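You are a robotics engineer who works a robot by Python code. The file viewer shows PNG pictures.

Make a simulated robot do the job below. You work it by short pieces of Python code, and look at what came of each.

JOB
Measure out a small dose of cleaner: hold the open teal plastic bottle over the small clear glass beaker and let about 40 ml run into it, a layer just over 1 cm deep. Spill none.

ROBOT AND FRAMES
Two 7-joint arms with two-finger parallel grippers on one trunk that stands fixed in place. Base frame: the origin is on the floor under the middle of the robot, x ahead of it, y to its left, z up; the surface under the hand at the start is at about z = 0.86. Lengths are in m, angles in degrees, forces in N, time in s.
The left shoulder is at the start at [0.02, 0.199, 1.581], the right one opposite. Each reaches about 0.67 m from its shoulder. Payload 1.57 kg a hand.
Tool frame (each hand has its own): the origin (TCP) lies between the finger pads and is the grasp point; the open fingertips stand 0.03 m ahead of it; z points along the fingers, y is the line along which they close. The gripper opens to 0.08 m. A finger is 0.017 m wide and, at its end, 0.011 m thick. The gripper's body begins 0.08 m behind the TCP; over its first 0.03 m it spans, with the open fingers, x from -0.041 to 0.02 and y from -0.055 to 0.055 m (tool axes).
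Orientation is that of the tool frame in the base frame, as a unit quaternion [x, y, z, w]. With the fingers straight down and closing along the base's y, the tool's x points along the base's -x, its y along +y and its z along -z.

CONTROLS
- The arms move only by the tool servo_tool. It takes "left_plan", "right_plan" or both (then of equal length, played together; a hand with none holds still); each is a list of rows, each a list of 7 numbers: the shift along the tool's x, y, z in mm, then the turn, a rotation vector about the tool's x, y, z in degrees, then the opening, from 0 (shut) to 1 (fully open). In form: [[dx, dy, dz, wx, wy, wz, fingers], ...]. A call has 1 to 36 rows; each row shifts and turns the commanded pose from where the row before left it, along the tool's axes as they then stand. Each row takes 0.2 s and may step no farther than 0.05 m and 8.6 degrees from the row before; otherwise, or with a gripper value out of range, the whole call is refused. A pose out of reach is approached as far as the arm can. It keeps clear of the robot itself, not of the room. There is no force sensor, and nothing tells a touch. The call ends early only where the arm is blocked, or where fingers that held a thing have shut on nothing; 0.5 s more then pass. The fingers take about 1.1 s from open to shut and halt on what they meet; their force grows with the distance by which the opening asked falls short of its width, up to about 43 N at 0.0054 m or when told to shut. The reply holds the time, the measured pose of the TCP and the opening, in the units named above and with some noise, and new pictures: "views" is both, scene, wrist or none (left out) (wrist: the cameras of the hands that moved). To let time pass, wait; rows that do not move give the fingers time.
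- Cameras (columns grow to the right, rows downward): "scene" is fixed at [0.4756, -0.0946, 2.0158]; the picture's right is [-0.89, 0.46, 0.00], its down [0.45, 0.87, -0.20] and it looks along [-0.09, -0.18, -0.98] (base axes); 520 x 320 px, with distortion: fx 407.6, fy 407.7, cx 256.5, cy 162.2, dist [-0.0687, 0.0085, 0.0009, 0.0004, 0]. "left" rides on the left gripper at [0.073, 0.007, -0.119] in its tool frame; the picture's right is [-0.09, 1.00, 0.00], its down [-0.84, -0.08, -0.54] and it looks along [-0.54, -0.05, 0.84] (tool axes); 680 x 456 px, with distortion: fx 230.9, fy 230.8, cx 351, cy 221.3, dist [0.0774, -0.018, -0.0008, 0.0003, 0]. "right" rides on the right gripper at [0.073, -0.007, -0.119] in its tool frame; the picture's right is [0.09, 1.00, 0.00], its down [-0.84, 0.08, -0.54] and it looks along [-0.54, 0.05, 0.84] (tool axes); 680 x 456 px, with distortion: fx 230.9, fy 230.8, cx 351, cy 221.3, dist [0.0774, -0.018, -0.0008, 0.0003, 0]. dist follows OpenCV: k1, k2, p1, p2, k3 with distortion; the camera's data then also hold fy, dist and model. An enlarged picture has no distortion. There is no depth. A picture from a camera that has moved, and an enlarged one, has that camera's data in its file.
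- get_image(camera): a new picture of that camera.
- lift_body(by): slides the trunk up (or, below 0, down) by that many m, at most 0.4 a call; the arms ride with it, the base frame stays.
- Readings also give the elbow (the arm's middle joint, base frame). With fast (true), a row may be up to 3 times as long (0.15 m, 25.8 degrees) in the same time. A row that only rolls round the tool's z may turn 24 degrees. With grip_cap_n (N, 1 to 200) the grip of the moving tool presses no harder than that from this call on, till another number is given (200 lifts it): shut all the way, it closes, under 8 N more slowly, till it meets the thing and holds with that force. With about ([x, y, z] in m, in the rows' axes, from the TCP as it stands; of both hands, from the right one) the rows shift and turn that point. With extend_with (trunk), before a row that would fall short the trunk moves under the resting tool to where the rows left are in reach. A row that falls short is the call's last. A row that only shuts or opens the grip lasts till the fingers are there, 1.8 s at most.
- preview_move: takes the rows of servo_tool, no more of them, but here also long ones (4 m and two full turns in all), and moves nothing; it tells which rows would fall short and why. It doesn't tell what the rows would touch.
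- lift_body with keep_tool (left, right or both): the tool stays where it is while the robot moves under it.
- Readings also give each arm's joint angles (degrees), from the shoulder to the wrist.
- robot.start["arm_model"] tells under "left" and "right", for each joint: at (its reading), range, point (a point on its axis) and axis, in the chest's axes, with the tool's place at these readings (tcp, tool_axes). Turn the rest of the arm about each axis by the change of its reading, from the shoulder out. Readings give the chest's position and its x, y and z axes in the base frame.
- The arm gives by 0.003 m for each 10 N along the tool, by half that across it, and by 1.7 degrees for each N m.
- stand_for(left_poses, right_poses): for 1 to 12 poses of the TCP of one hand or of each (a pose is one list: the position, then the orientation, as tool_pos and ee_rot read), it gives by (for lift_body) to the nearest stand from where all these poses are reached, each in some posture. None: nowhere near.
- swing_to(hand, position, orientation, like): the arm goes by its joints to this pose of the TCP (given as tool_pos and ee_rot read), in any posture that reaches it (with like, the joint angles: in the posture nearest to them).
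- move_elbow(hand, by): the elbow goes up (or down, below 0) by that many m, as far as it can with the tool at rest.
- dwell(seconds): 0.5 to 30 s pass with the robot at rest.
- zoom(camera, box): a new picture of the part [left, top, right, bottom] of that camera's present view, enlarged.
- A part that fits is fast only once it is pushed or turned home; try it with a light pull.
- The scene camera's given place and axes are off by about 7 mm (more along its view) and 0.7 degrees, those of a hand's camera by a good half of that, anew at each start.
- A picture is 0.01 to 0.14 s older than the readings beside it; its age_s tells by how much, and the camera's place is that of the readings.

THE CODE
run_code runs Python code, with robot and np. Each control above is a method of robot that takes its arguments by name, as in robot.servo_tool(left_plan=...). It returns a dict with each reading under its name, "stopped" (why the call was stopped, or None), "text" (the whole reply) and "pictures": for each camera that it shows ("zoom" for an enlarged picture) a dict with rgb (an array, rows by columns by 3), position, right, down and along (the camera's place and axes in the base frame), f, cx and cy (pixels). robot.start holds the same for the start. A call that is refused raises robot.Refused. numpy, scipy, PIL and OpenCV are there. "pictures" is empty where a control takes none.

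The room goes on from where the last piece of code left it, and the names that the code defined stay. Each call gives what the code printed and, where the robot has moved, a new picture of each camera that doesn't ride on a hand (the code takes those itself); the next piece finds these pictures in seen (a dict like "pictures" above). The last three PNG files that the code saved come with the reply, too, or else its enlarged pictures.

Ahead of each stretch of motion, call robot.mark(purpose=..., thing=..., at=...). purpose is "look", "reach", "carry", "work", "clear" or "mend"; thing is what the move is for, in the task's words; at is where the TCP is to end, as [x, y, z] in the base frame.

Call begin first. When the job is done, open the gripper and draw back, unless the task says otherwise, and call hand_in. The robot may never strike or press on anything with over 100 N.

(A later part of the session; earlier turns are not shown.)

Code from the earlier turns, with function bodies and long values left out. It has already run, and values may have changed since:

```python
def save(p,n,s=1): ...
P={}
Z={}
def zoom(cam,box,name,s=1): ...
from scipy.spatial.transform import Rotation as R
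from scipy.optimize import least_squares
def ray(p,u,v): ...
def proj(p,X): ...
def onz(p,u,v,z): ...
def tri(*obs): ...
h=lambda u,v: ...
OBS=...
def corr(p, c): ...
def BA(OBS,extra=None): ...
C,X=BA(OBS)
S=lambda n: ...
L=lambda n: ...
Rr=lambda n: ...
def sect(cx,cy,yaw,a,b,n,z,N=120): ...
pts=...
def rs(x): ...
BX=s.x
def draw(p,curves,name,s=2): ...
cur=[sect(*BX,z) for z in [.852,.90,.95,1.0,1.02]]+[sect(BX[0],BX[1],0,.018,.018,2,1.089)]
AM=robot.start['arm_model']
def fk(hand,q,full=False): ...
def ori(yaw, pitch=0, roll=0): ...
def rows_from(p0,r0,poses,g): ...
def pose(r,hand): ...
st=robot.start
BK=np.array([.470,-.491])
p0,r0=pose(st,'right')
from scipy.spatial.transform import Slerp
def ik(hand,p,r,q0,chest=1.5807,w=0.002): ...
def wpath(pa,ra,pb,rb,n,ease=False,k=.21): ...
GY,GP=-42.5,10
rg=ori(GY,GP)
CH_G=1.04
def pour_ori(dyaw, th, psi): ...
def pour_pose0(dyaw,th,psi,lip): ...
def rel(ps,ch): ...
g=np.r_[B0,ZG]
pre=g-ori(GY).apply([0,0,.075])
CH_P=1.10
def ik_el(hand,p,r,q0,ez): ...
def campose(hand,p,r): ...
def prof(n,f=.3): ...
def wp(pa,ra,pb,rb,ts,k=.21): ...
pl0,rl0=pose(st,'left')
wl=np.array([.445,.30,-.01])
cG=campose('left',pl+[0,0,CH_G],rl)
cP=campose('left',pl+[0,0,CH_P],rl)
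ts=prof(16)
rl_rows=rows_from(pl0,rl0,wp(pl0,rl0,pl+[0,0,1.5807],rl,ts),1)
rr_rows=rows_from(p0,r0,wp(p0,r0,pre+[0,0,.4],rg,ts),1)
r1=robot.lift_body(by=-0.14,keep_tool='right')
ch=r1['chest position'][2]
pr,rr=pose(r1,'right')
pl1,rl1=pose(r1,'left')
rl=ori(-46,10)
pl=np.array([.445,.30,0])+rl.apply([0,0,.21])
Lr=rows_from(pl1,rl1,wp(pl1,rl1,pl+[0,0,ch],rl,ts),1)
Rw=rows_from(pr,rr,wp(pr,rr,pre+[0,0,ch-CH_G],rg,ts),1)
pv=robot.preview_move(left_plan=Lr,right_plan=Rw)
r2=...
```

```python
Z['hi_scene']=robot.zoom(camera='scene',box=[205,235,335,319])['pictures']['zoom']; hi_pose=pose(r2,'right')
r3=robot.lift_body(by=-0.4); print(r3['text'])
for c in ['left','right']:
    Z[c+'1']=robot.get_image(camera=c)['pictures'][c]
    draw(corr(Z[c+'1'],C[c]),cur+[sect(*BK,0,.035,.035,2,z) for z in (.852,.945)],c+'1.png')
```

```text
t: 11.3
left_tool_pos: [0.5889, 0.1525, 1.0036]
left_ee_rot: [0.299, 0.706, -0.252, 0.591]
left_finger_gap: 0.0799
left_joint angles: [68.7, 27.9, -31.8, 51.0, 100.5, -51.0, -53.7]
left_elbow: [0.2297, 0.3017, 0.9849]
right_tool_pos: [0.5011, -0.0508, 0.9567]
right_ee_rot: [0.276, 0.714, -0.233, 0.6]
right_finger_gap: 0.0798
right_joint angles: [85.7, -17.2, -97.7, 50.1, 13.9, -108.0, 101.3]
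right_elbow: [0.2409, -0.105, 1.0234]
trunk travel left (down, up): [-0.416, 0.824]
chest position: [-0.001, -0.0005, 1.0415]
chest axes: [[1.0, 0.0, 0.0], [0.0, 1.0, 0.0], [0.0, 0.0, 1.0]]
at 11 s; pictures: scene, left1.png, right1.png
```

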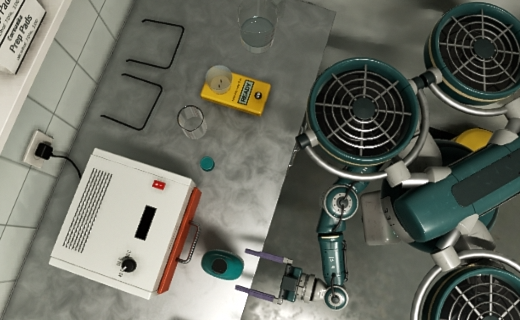

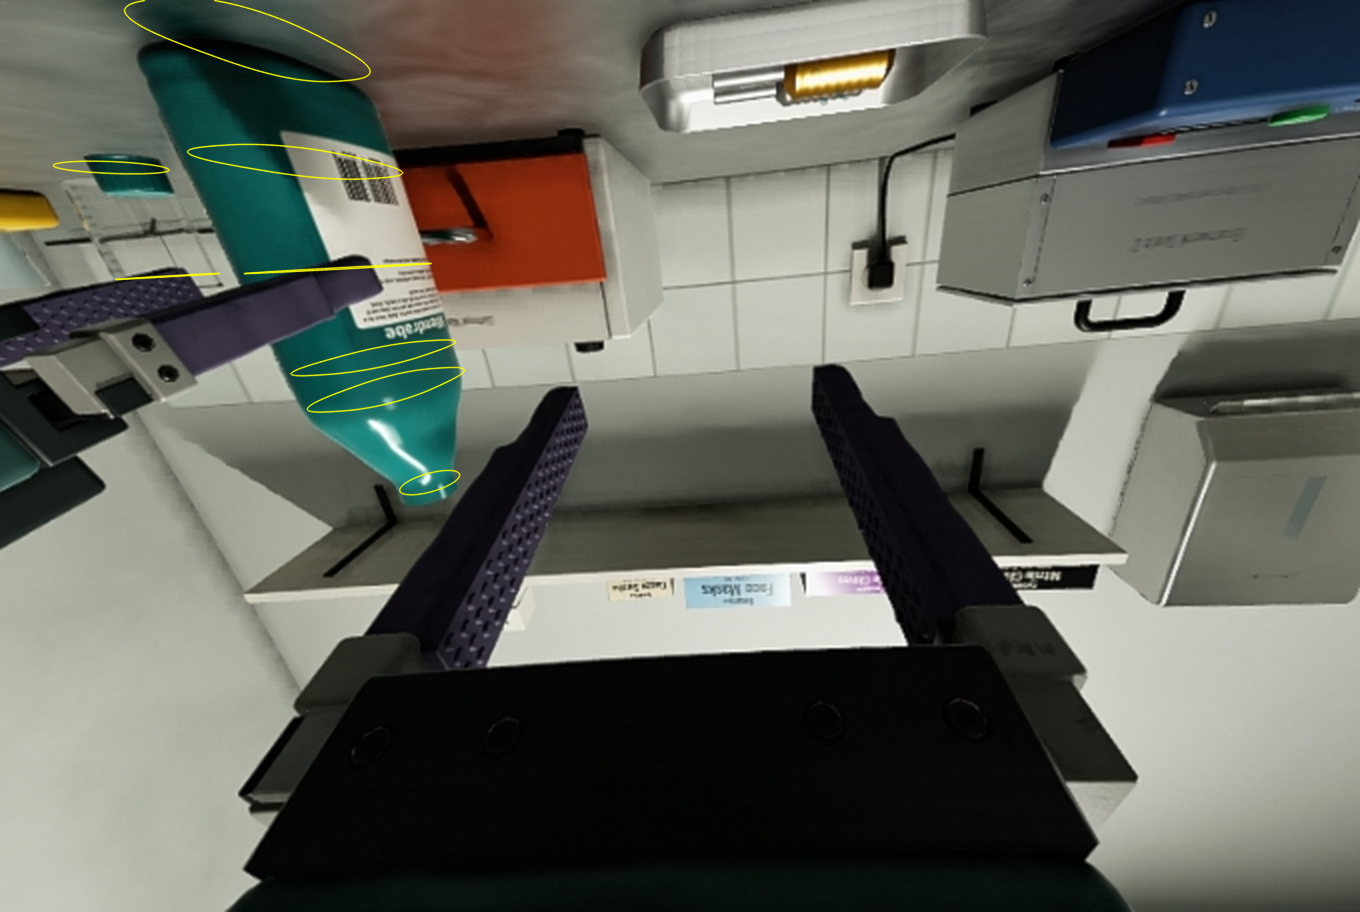

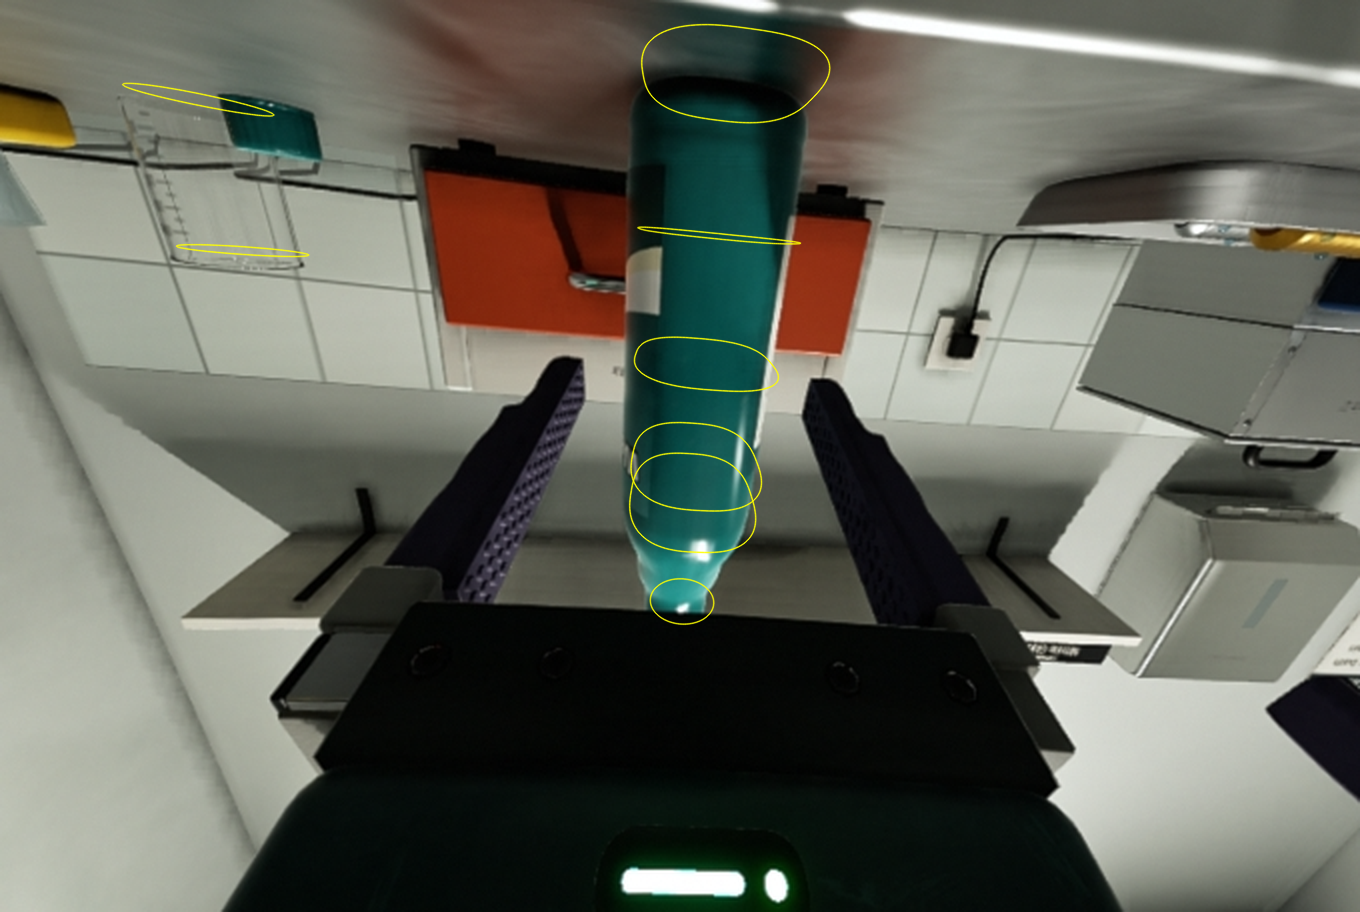

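```python
zoom('right',[45,35,185,145],'r1b',2)
zoom('right',[195,25,455,210],'r1o',2)
zoom('left',[130,160,260,265],'l1m',2)
```

```text
r1b (455, 680, 3) {'position': array([0.401 , 0.0315, 0.9042]), 'right': array([ 0.6579,  0.7474, -0.092 ]), 'down': array([-0.2351,  0.3201,  0.9177]), 'along': array([ 0.7154, -0.5821,  0.3863]), 'f': np.float64(1003.0), 'cx': np.float64(1296.5), 'cy': np.float64(761.8), 'age_s': np.float64(0.037)}
r1o (455, 680, 3) {'position': array([0.401 , 0.0315, 0.9042]), 'right': array([ 0.6579,  0.7474, -0.092 ]), 'down': array([-0.2351,  0.3201,  0.9177]), 'along': array([ 0.7154, -0.5821,  0.3863]), 'f': np.float64(594.6), 'cx': np.float64(403.2), 'cy': np.float64(483.4), 'age_s': np.float64(0.037)}
l1m (455, 680, 3) {'position': array([0.5044, 0.2497, 0.9525]), 'right': array([0.7283, 0.6797, 0.0875]), 'down': array([-0.3232,  0.2279,  0.9185]), 'along': array([ 0.6043, -0.6972,  0.3857]), 'f': np.float64(1016.0), 'cx': np.float64(999.5), 'cy': np.float64(265.2), 'age_s': np.float64(0.037)}
at 11 s; pictures: r1b.png, r1o.png, l1m.png
```

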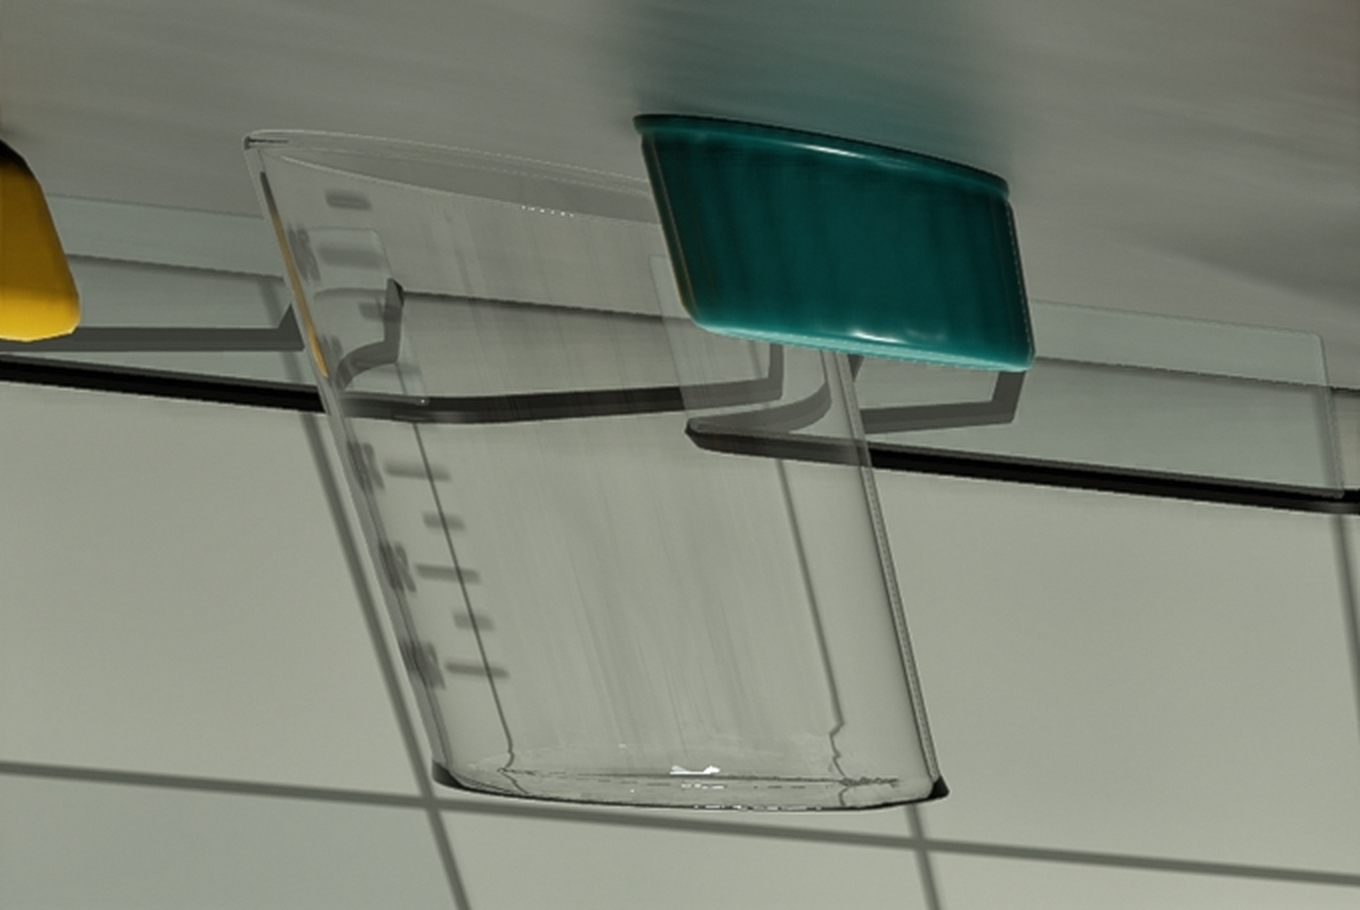

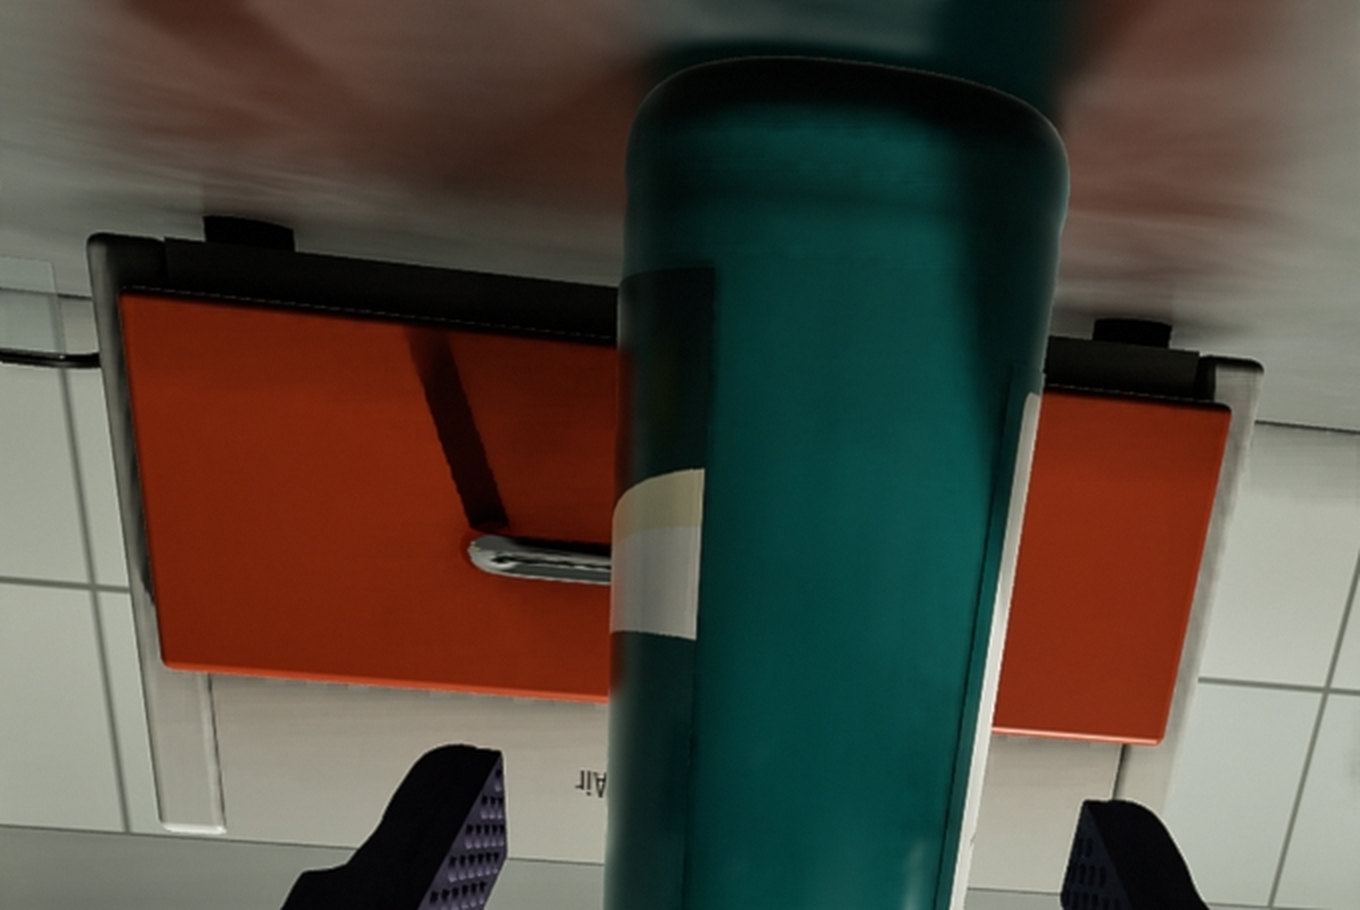

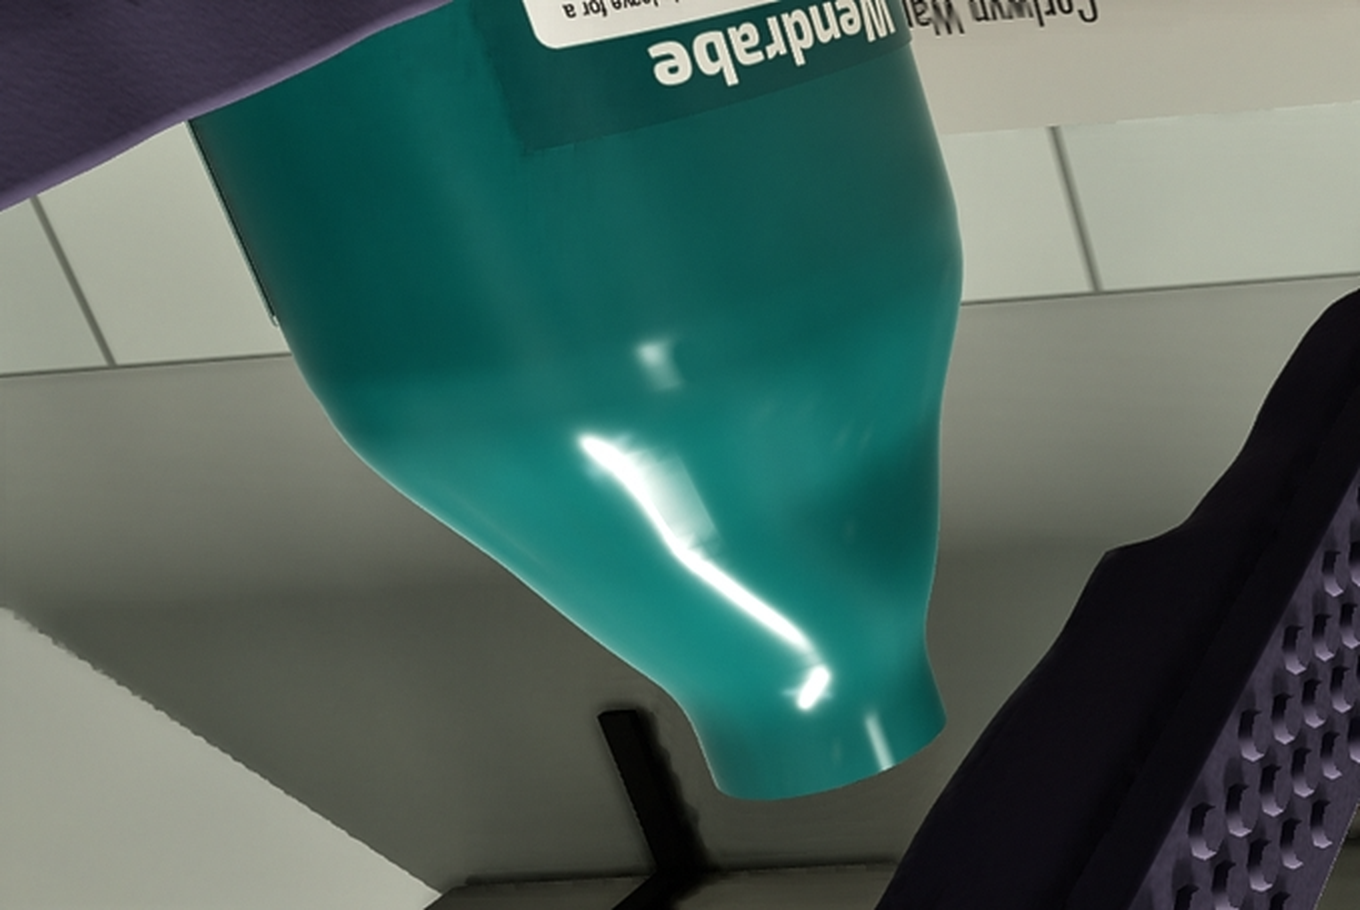

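```python
zoom('left',[190,55,345,185],'l1o',2)
zoom('left',[10,10,210,160],'l1b',2)
zoom('scene',[195,238,310,312],'s1f',2)
```

```text
l1o (455, 680, 3) {'position': array([0.5044, 0.2497, 0.9525]), 'right': array([0.7283, 0.6797, 0.0875]), 'down': array([-0.3232,  0.2279,  0.9185]), 'along': array([ 0.6043, -0.6972,  0.3857]), 'f': np.float64(837.1), 'cx': np.float64(633.2), 'cy': np.float64(582.6), 'age_s': np.float64(0.037)}
l1b (455, 680, 3) {'position': array([0.5044, 0.2497, 0.9525]), 'right': array([0.7283, 0.6797, 0.0875]), 'down': array([-0.3232,  0.2279,  0.9185]), 'along': array([ 0.6043, -0.6972,  0.3857]), 'f': np.float64(739.3), 'cx': np.float64(1057.9), 'cy': np.float64(635.9), 'age_s': np.float64(0.037)}
s1f (321, 520, 3) {'position': array([ 0.4756, -0.0946,  2.0158]), 'right': array([-0.8904,  0.4551,  0.    ]), 'down': array([ 0.4458,  0.8721, -0.2018]), 'along': array([-0.0918, -0.1797, -0.9794]), 'f': np.float64(1736.9), 'cx': np.float64(277.3), 'cy': np.float64(-323.7), 'age_s': np.float64(0.094)}
at 11 s; pictures: l1o.png, l1b.png, s1f.png
```

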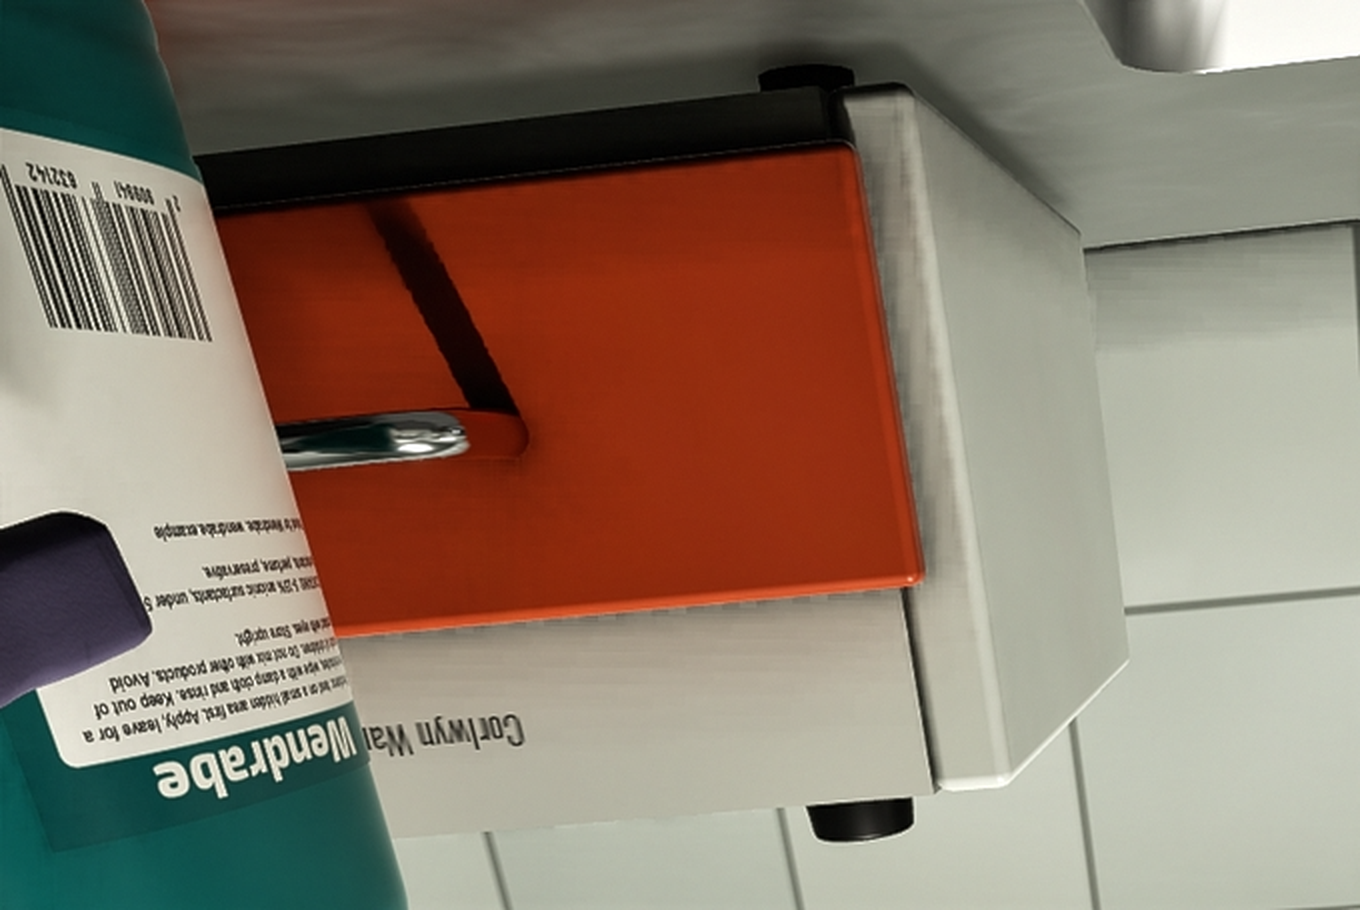

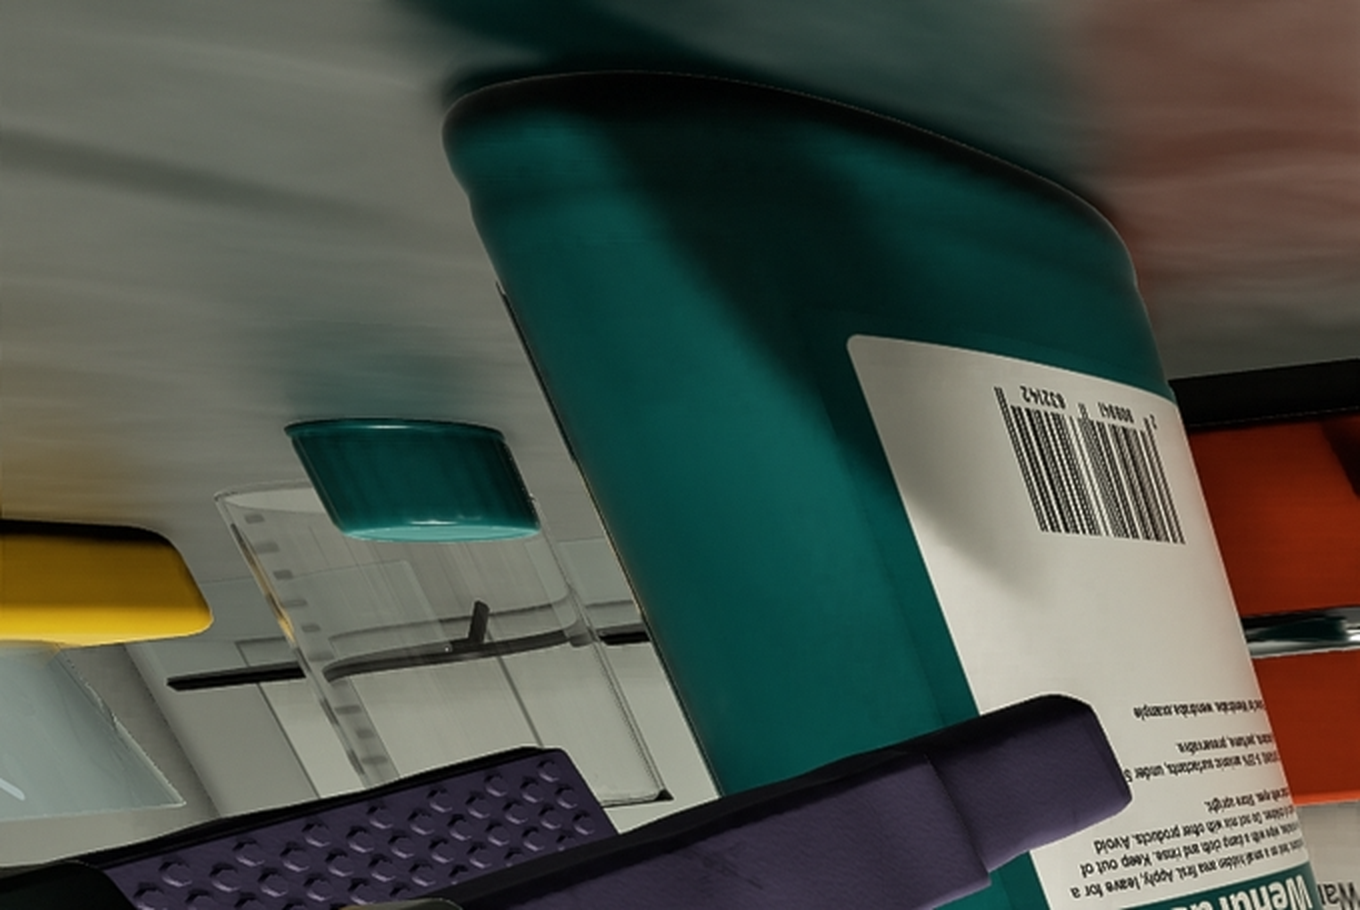

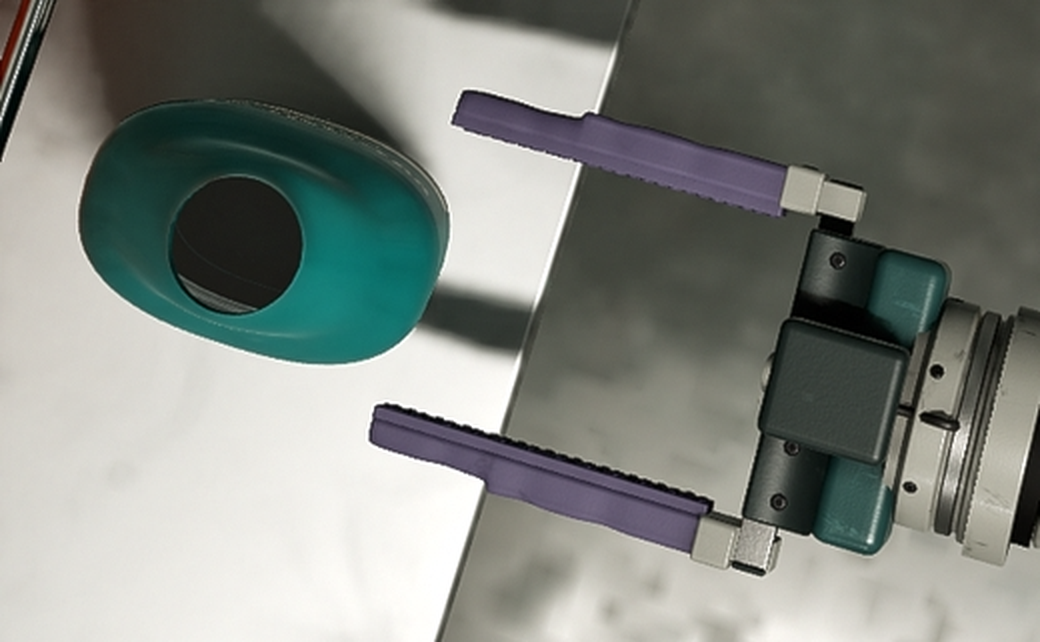

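```python
OBS['cap']+=[('right',Z['r1b'],*h(863,346)),('left',Z['l1b'],*h(441,533))]
OBS['mouth']+=[('left',Z['l1m'],*h(831,746))]
OBS['oc1']+=[('right',Z['r1o'],*h(225,831))]
OBS['oc2']+=[('left',Z['l1o'],*h(934,793))]
OBS['door1']+=[('right',Z['r1o'],*h(166,664))]
OBS['door2']=[('scene',Z['so2'],*h(524,584)),('left',Z['lt2'],*h(950,708)),('left',Z['l1o'],*h(908,582)),('right',Z['r1o'],*h(1159,741))]
OBS['bkb']=[('scene',Z['sb2'],*h(543,431)),('left',Z['lb'],186,222),('left',Z['l1b'],*h(374,501))]
OBS['bkt']=[('scene',Z['sb2'],*h(455,258)),('right',Z['r1b'],*h(690,785))]
OBS['capb']=[('scene',Z['so1'],*h(844,123)),('right',Z['r1b'],*h(821,154)),('left',Z['l1b'],*h(395,431))]
OBS['f1']=[('scene',Z['s1f'],*h(451,123)),('right',Z['r1o'],*h(507,856))]
OBS['f2']=[('scene',Z['s1f'],*h(375,406)),('right',Z['r1o'],*h(1061,898))]
pr,rr=pose(r3,'right')
def extra(C,X):
    return np.r_[(X['f1']-(pr+rr.apply([-.008,-.04,.03])))/.0012,(X['f2']-(pr+rr.apply([-.008,.04,.03])))/.0012,(X['bkb']-X['bkt'])[:2]/.0005,(X['cap']-X['capb'])[:2]/.0005]
C,X=BA(OBS,extra)
BK=X['bkt'][:2]; ZR=X['bkt'][2]; ZT=X['capb'][2]; B0=X['mouth'][:2]; ZM=X['mouth'][2]
W=np.array([onz(S('st2'),*q,1.03) for q in pts]); s=least_squares(rs,BX); BX=s.x; print(BX,np.degrees(BX[2]))
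print('mouth r',np.linalg.norm(onz(S('st2'),*h(352,358),ZM)-onz(S('st2'),*h(591,358),ZM))/2)
print('rim r',np.linalg.norm(onz(S('sb2'),*h(228,258),ZR)-onz(S('sb2'),*h(683,258),ZR))/2,'base r',np.linalg.norm(onz(S('sb2'),*h(342,431),ZT)-onz(S('sb2'),*h(744,431),ZT))/2)
HB=ZM-ZT
PROF=np.array([[0,.044,.027,2.65],[.008,.05,.0315,2.65],[.05,.049,.031,2.65],[.10,.049,.031,2.65],[HB-.066,.0495,.0312,2.65],[HB-.058,.047,.030,2.6],[HB-.04,.033,.0245,2.3],[HB-.025,.0245,.0215,2.1],[HB-.014,.018,.018,2],[HB,.0172,.0172,2]])
cur=[sect(*BX[:3],a,b,n,ZT+z) for z,a,b,n in PROF]
bk=[sect(*BK,0,.034,.034,2,ZT),sect(*BK,0,.036,.036,2,ZR)]
draw(L('l1m'),cur,'a.png'); draw(Rr('r1b'),bk,'b.png'); zoom('right',[270,190,420,315],'r1m'); draw(Rr('r1m'),cur,'c.png')
```

```text
cost 26.02408980180672 149
scene [-0.0006 -0.0028  0.013 ] [0.4327 0.5987 0.1388]
left [ 0.0038 -0.0028 -0.0034] [-0.0758 -0.2146 -0.3014]
right [ 0.0007  0.0026 -0.0062] [0.0295 0.0708 0.1283]
cap [ 0.4792 -0.3699  0.8825] [0.0006 0.0011 0.0008]
mouth [ 0.5546 -0.1     1.0938] [0.0006 0.0008 0.0007]
swO [ 0.6107 -0.3436  1.0276] [0.0006 0.0012 0.0012]
d1 [ 0.6351 -0.2913  1.0193] [0.0006 0.0011 0.001 ]
d2 [ 0.655  -0.3115  1.0196] [0.0006 0.0012 0.0011]
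d3 [ 0.6927 -0.234   1.0193] [0.0007 0.0011 0.0011]
d4 [ 0.7128 -0.2538  1.0192] [0.0007 0.0012 0.0011]
oc1 [ 0.543  -0.3058  1.0179] [0.0005 0.001  0.0007]
oc2 [ 0.7281 -0.12    1.0182] [0.0008 0.001  0.0008]
door1 [ 0.5308 -0.3026  0.9677] [0.0006 0.001  0.0007]
m1 [ 0.2709 -0.5395  0.8973] [0.001  0.0013 0.0022]
m2 [ 0.251  -0.5197  0.8973] [0.001  0.0013 0.0022]
m3 [ 0.3046 -0.4661  0.8973] [0.0009 0.0012 0.0022]
m4 [ 0.3245 -0.4858  0.8973] [0.001  0.0012 0.0022]
pin1 [ 0.3372 -0.5637  0.913 ] [0.001  0.0015 0.0025]
pin2 [ 0.3485 -0.5531  0.9119] [0.001  0.0015 0.0024]
door2 [ 0.724  -0.1079  0.9675] [0.0008 0.0009 0.0008]
bkb [ 0.4634 -0.485   0.8605] [0.0007 0.0014 0.001 ]
bkt [ 0.4636 -0.4853  0.9534] [0.0007 0.0013 0.001 ]
capb [ 0.4793 -0.3703  0.859 ] [0.0006 0.0012 0.0009]
f1 [ 0.4956 -0.1021  0.9599] [0.0006 0.0008 0.0007]
f2 [ 0.5508 -0.0416  0.9596] [0.0007 0.0008 0.0007]
[ 0.5533 -0.1006 -0.7846  0.049   0.0306  2.6562] -44.95183420191299
mouth r 0.017150968327588417
rim r 0.03544317643570456 base r 0.033955530410365885
r1m (455, 680, 3) {'position': array([0.401 , 0.0315, 0.9042]), 'right': array([ 0.6579,  0.7474, -0.092 ]), 'down': array([-0.2351,  0.3201,  0.9177]), 'along': array([ 0.7154, -0.5821,  0.3863]), 'f': np.float64(848.2), 'cx': np.float64(361.6), 'cy': np.float64(114.7), 'age_s': np.float64(0.037)}
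at 11 s; pictures: b.png, r1m.png, c.png
```

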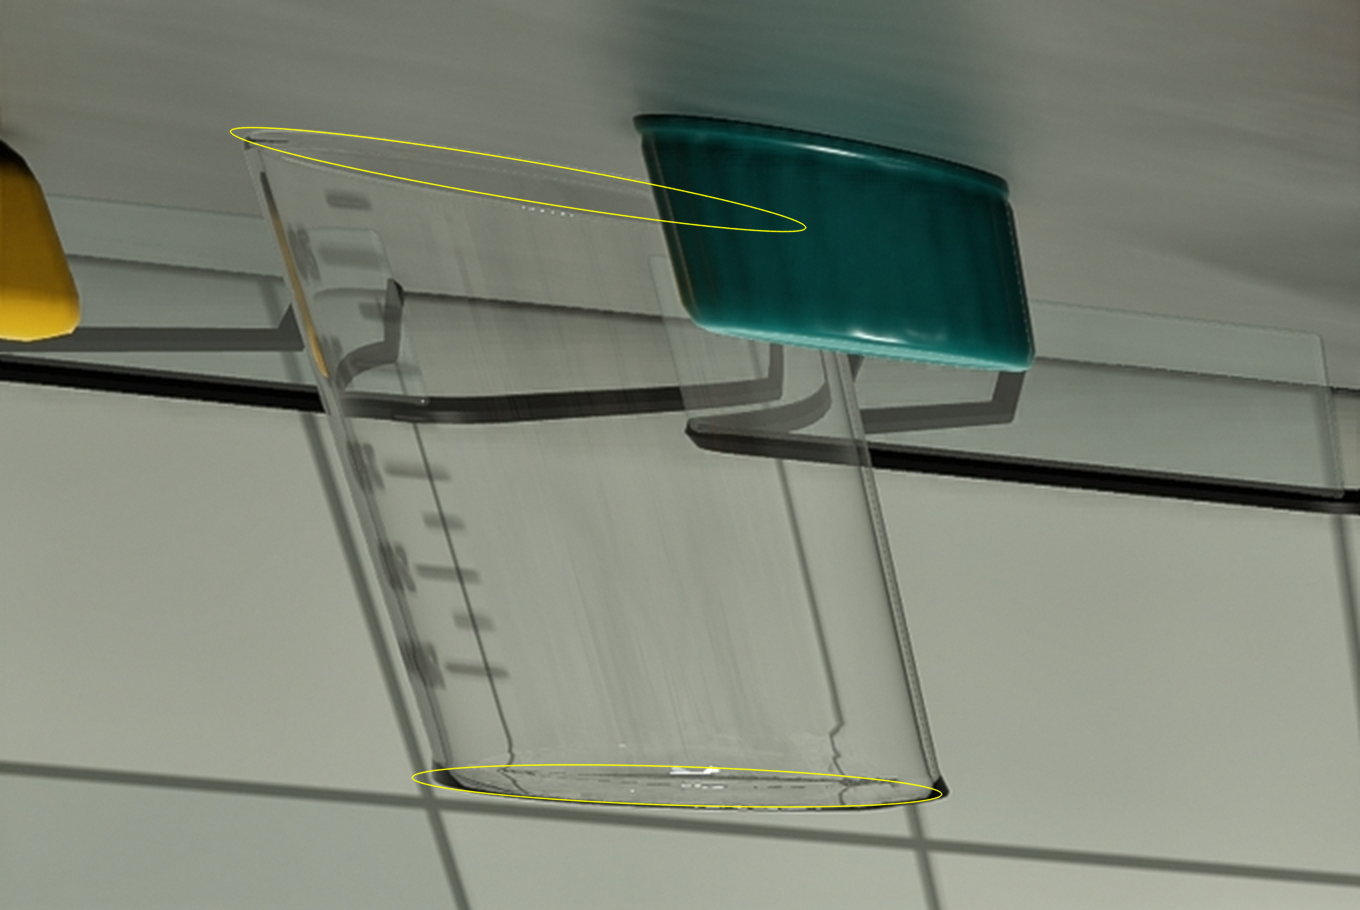

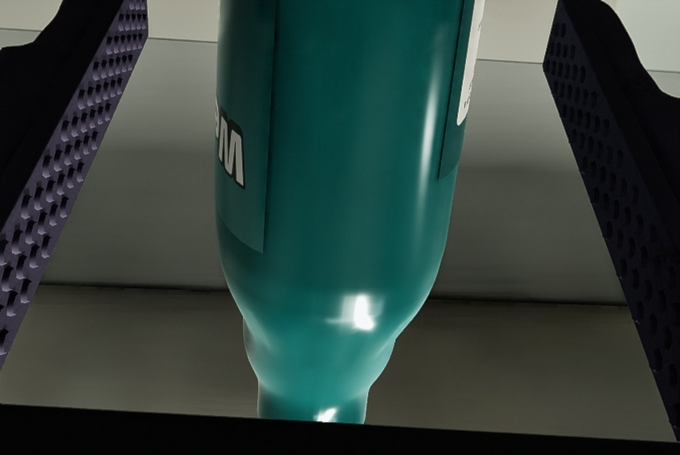

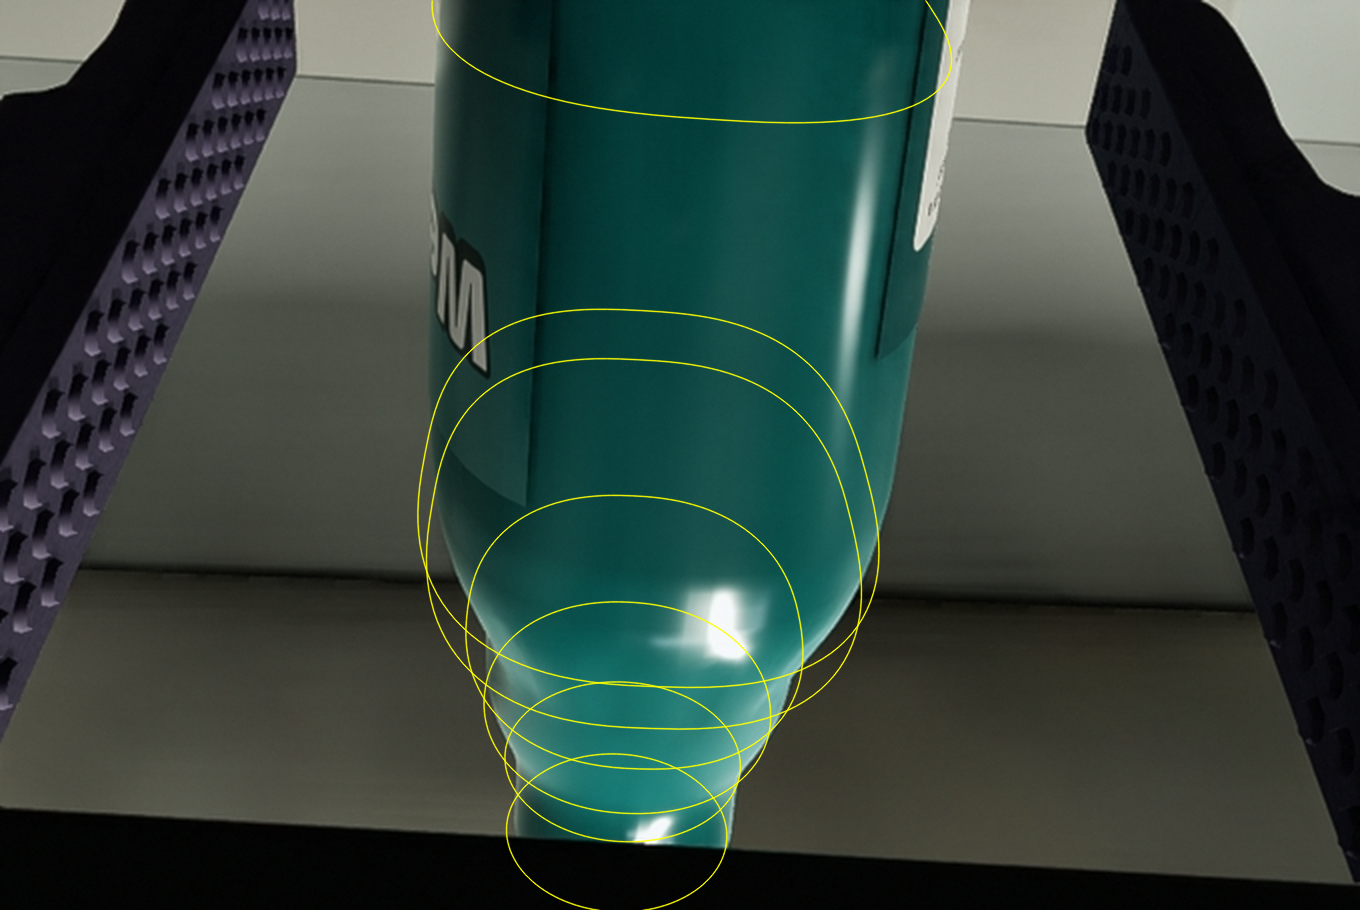

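```python
B0=np.array([.5543,-.0999]); BK=np.array([.464,-.4853]); ZT=.86; ZR=.954; ZM=1.0942; HB=ZM-ZT
GY=-43.3; rg=ori(GY,GP); g=np.r_[B0,.958]-ori(GY).apply([0,0,.001])
robot.mark(purpose='reach',thing='open teal plastic bottle',at=[float(a) for a in g])
Rw=rows_from(pr,rr,wp(pr,rr,g,rg,prof(6)),1)+[[0,0,0,0,0,0,0]]
pv=robot.preview_move(right_plan=Rw); print(pv['text'])
if 'every row is in reach' in pv['text']:
    r4=robot.servo_tool(right_plan=Rw,grip_cap_n=32); print(r4['text'],g)
    zoom('scene',[185,232,285,300],'s2',2); draw(S('s2'),cur[-1:],'s2.png')
    zoom('left',[30,10,330,270],'l2',2); draw(L('l2'),cur,'l2.png')
```

```text
every row is in reach
t: 14.6
left_tool_pos: [0.589, 0.1528, 1.0033]
left_ee_rot: [0.299, 0.706, -0.252, 0.591]
left_finger_gap: 0.0799
left_joint angles: [68.6, 27.9, -31.8, 51.0, 100.5, -51.0, -53.8]
left_elbow: [0.2272, 0.3004, 0.9804]
right_tool_pos: [0.5524, -0.0993, 0.958]
right_ee_rot: [0.283, 0.711, -0.237, 0.599]
right_finger_gap: 0.0611
right_joint angles: [85.3, -15.4, -97.0, 35.0, 12.4, -92.6, 97.7]
right_elbow: [0.2408, -0.1119, 1.0198]
right joints allow a turn about the tool's z of: [80.0, -280.0]
trunk travel left (down, up): [-0.416, 0.824]
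chest position: [-0.0008, -0.0002, 1.0414]
chest axes: [[1.0, 0.0, 0.0002], [0.0, 1.0, 0.0003], [-0.0002, -0.0003, 1.0]] [ 0.5536 -0.0992  0.958 ]
s2 (321, 520, 3) {'position': array([ 0.4756, -0.0946,  2.0158]), 'right': array([-0.8904,  0.4551,  0.    ]), 'down': array([ 0.4458,  0.8721, -0.2018]), 'along': array([-0.0918, -0.1797, -0.9794]), 'f': np.float64(1891.2), 'cx': np.float64(360.9), 'cy': np.float64(-324.2), 'age_s': np.float64(0.068)}
l2 (455, 680, 3) {'position': array([0.5046, 0.2501, 0.9523]), 'right': array([0.7283, 0.6796, 0.0881]), 'down': array([-0.3234,  0.2274,  0.9185]), 'along': array([ 0.6042, -0.6974,  0.3854]), 'f': np.float64(421.2), 'cx': np.float64(608.7), 'cy': np.float64(366.8), 'age_s': np.float64(0.043)}
at 15 s; pictures: scene, s2.png, l2.png
```

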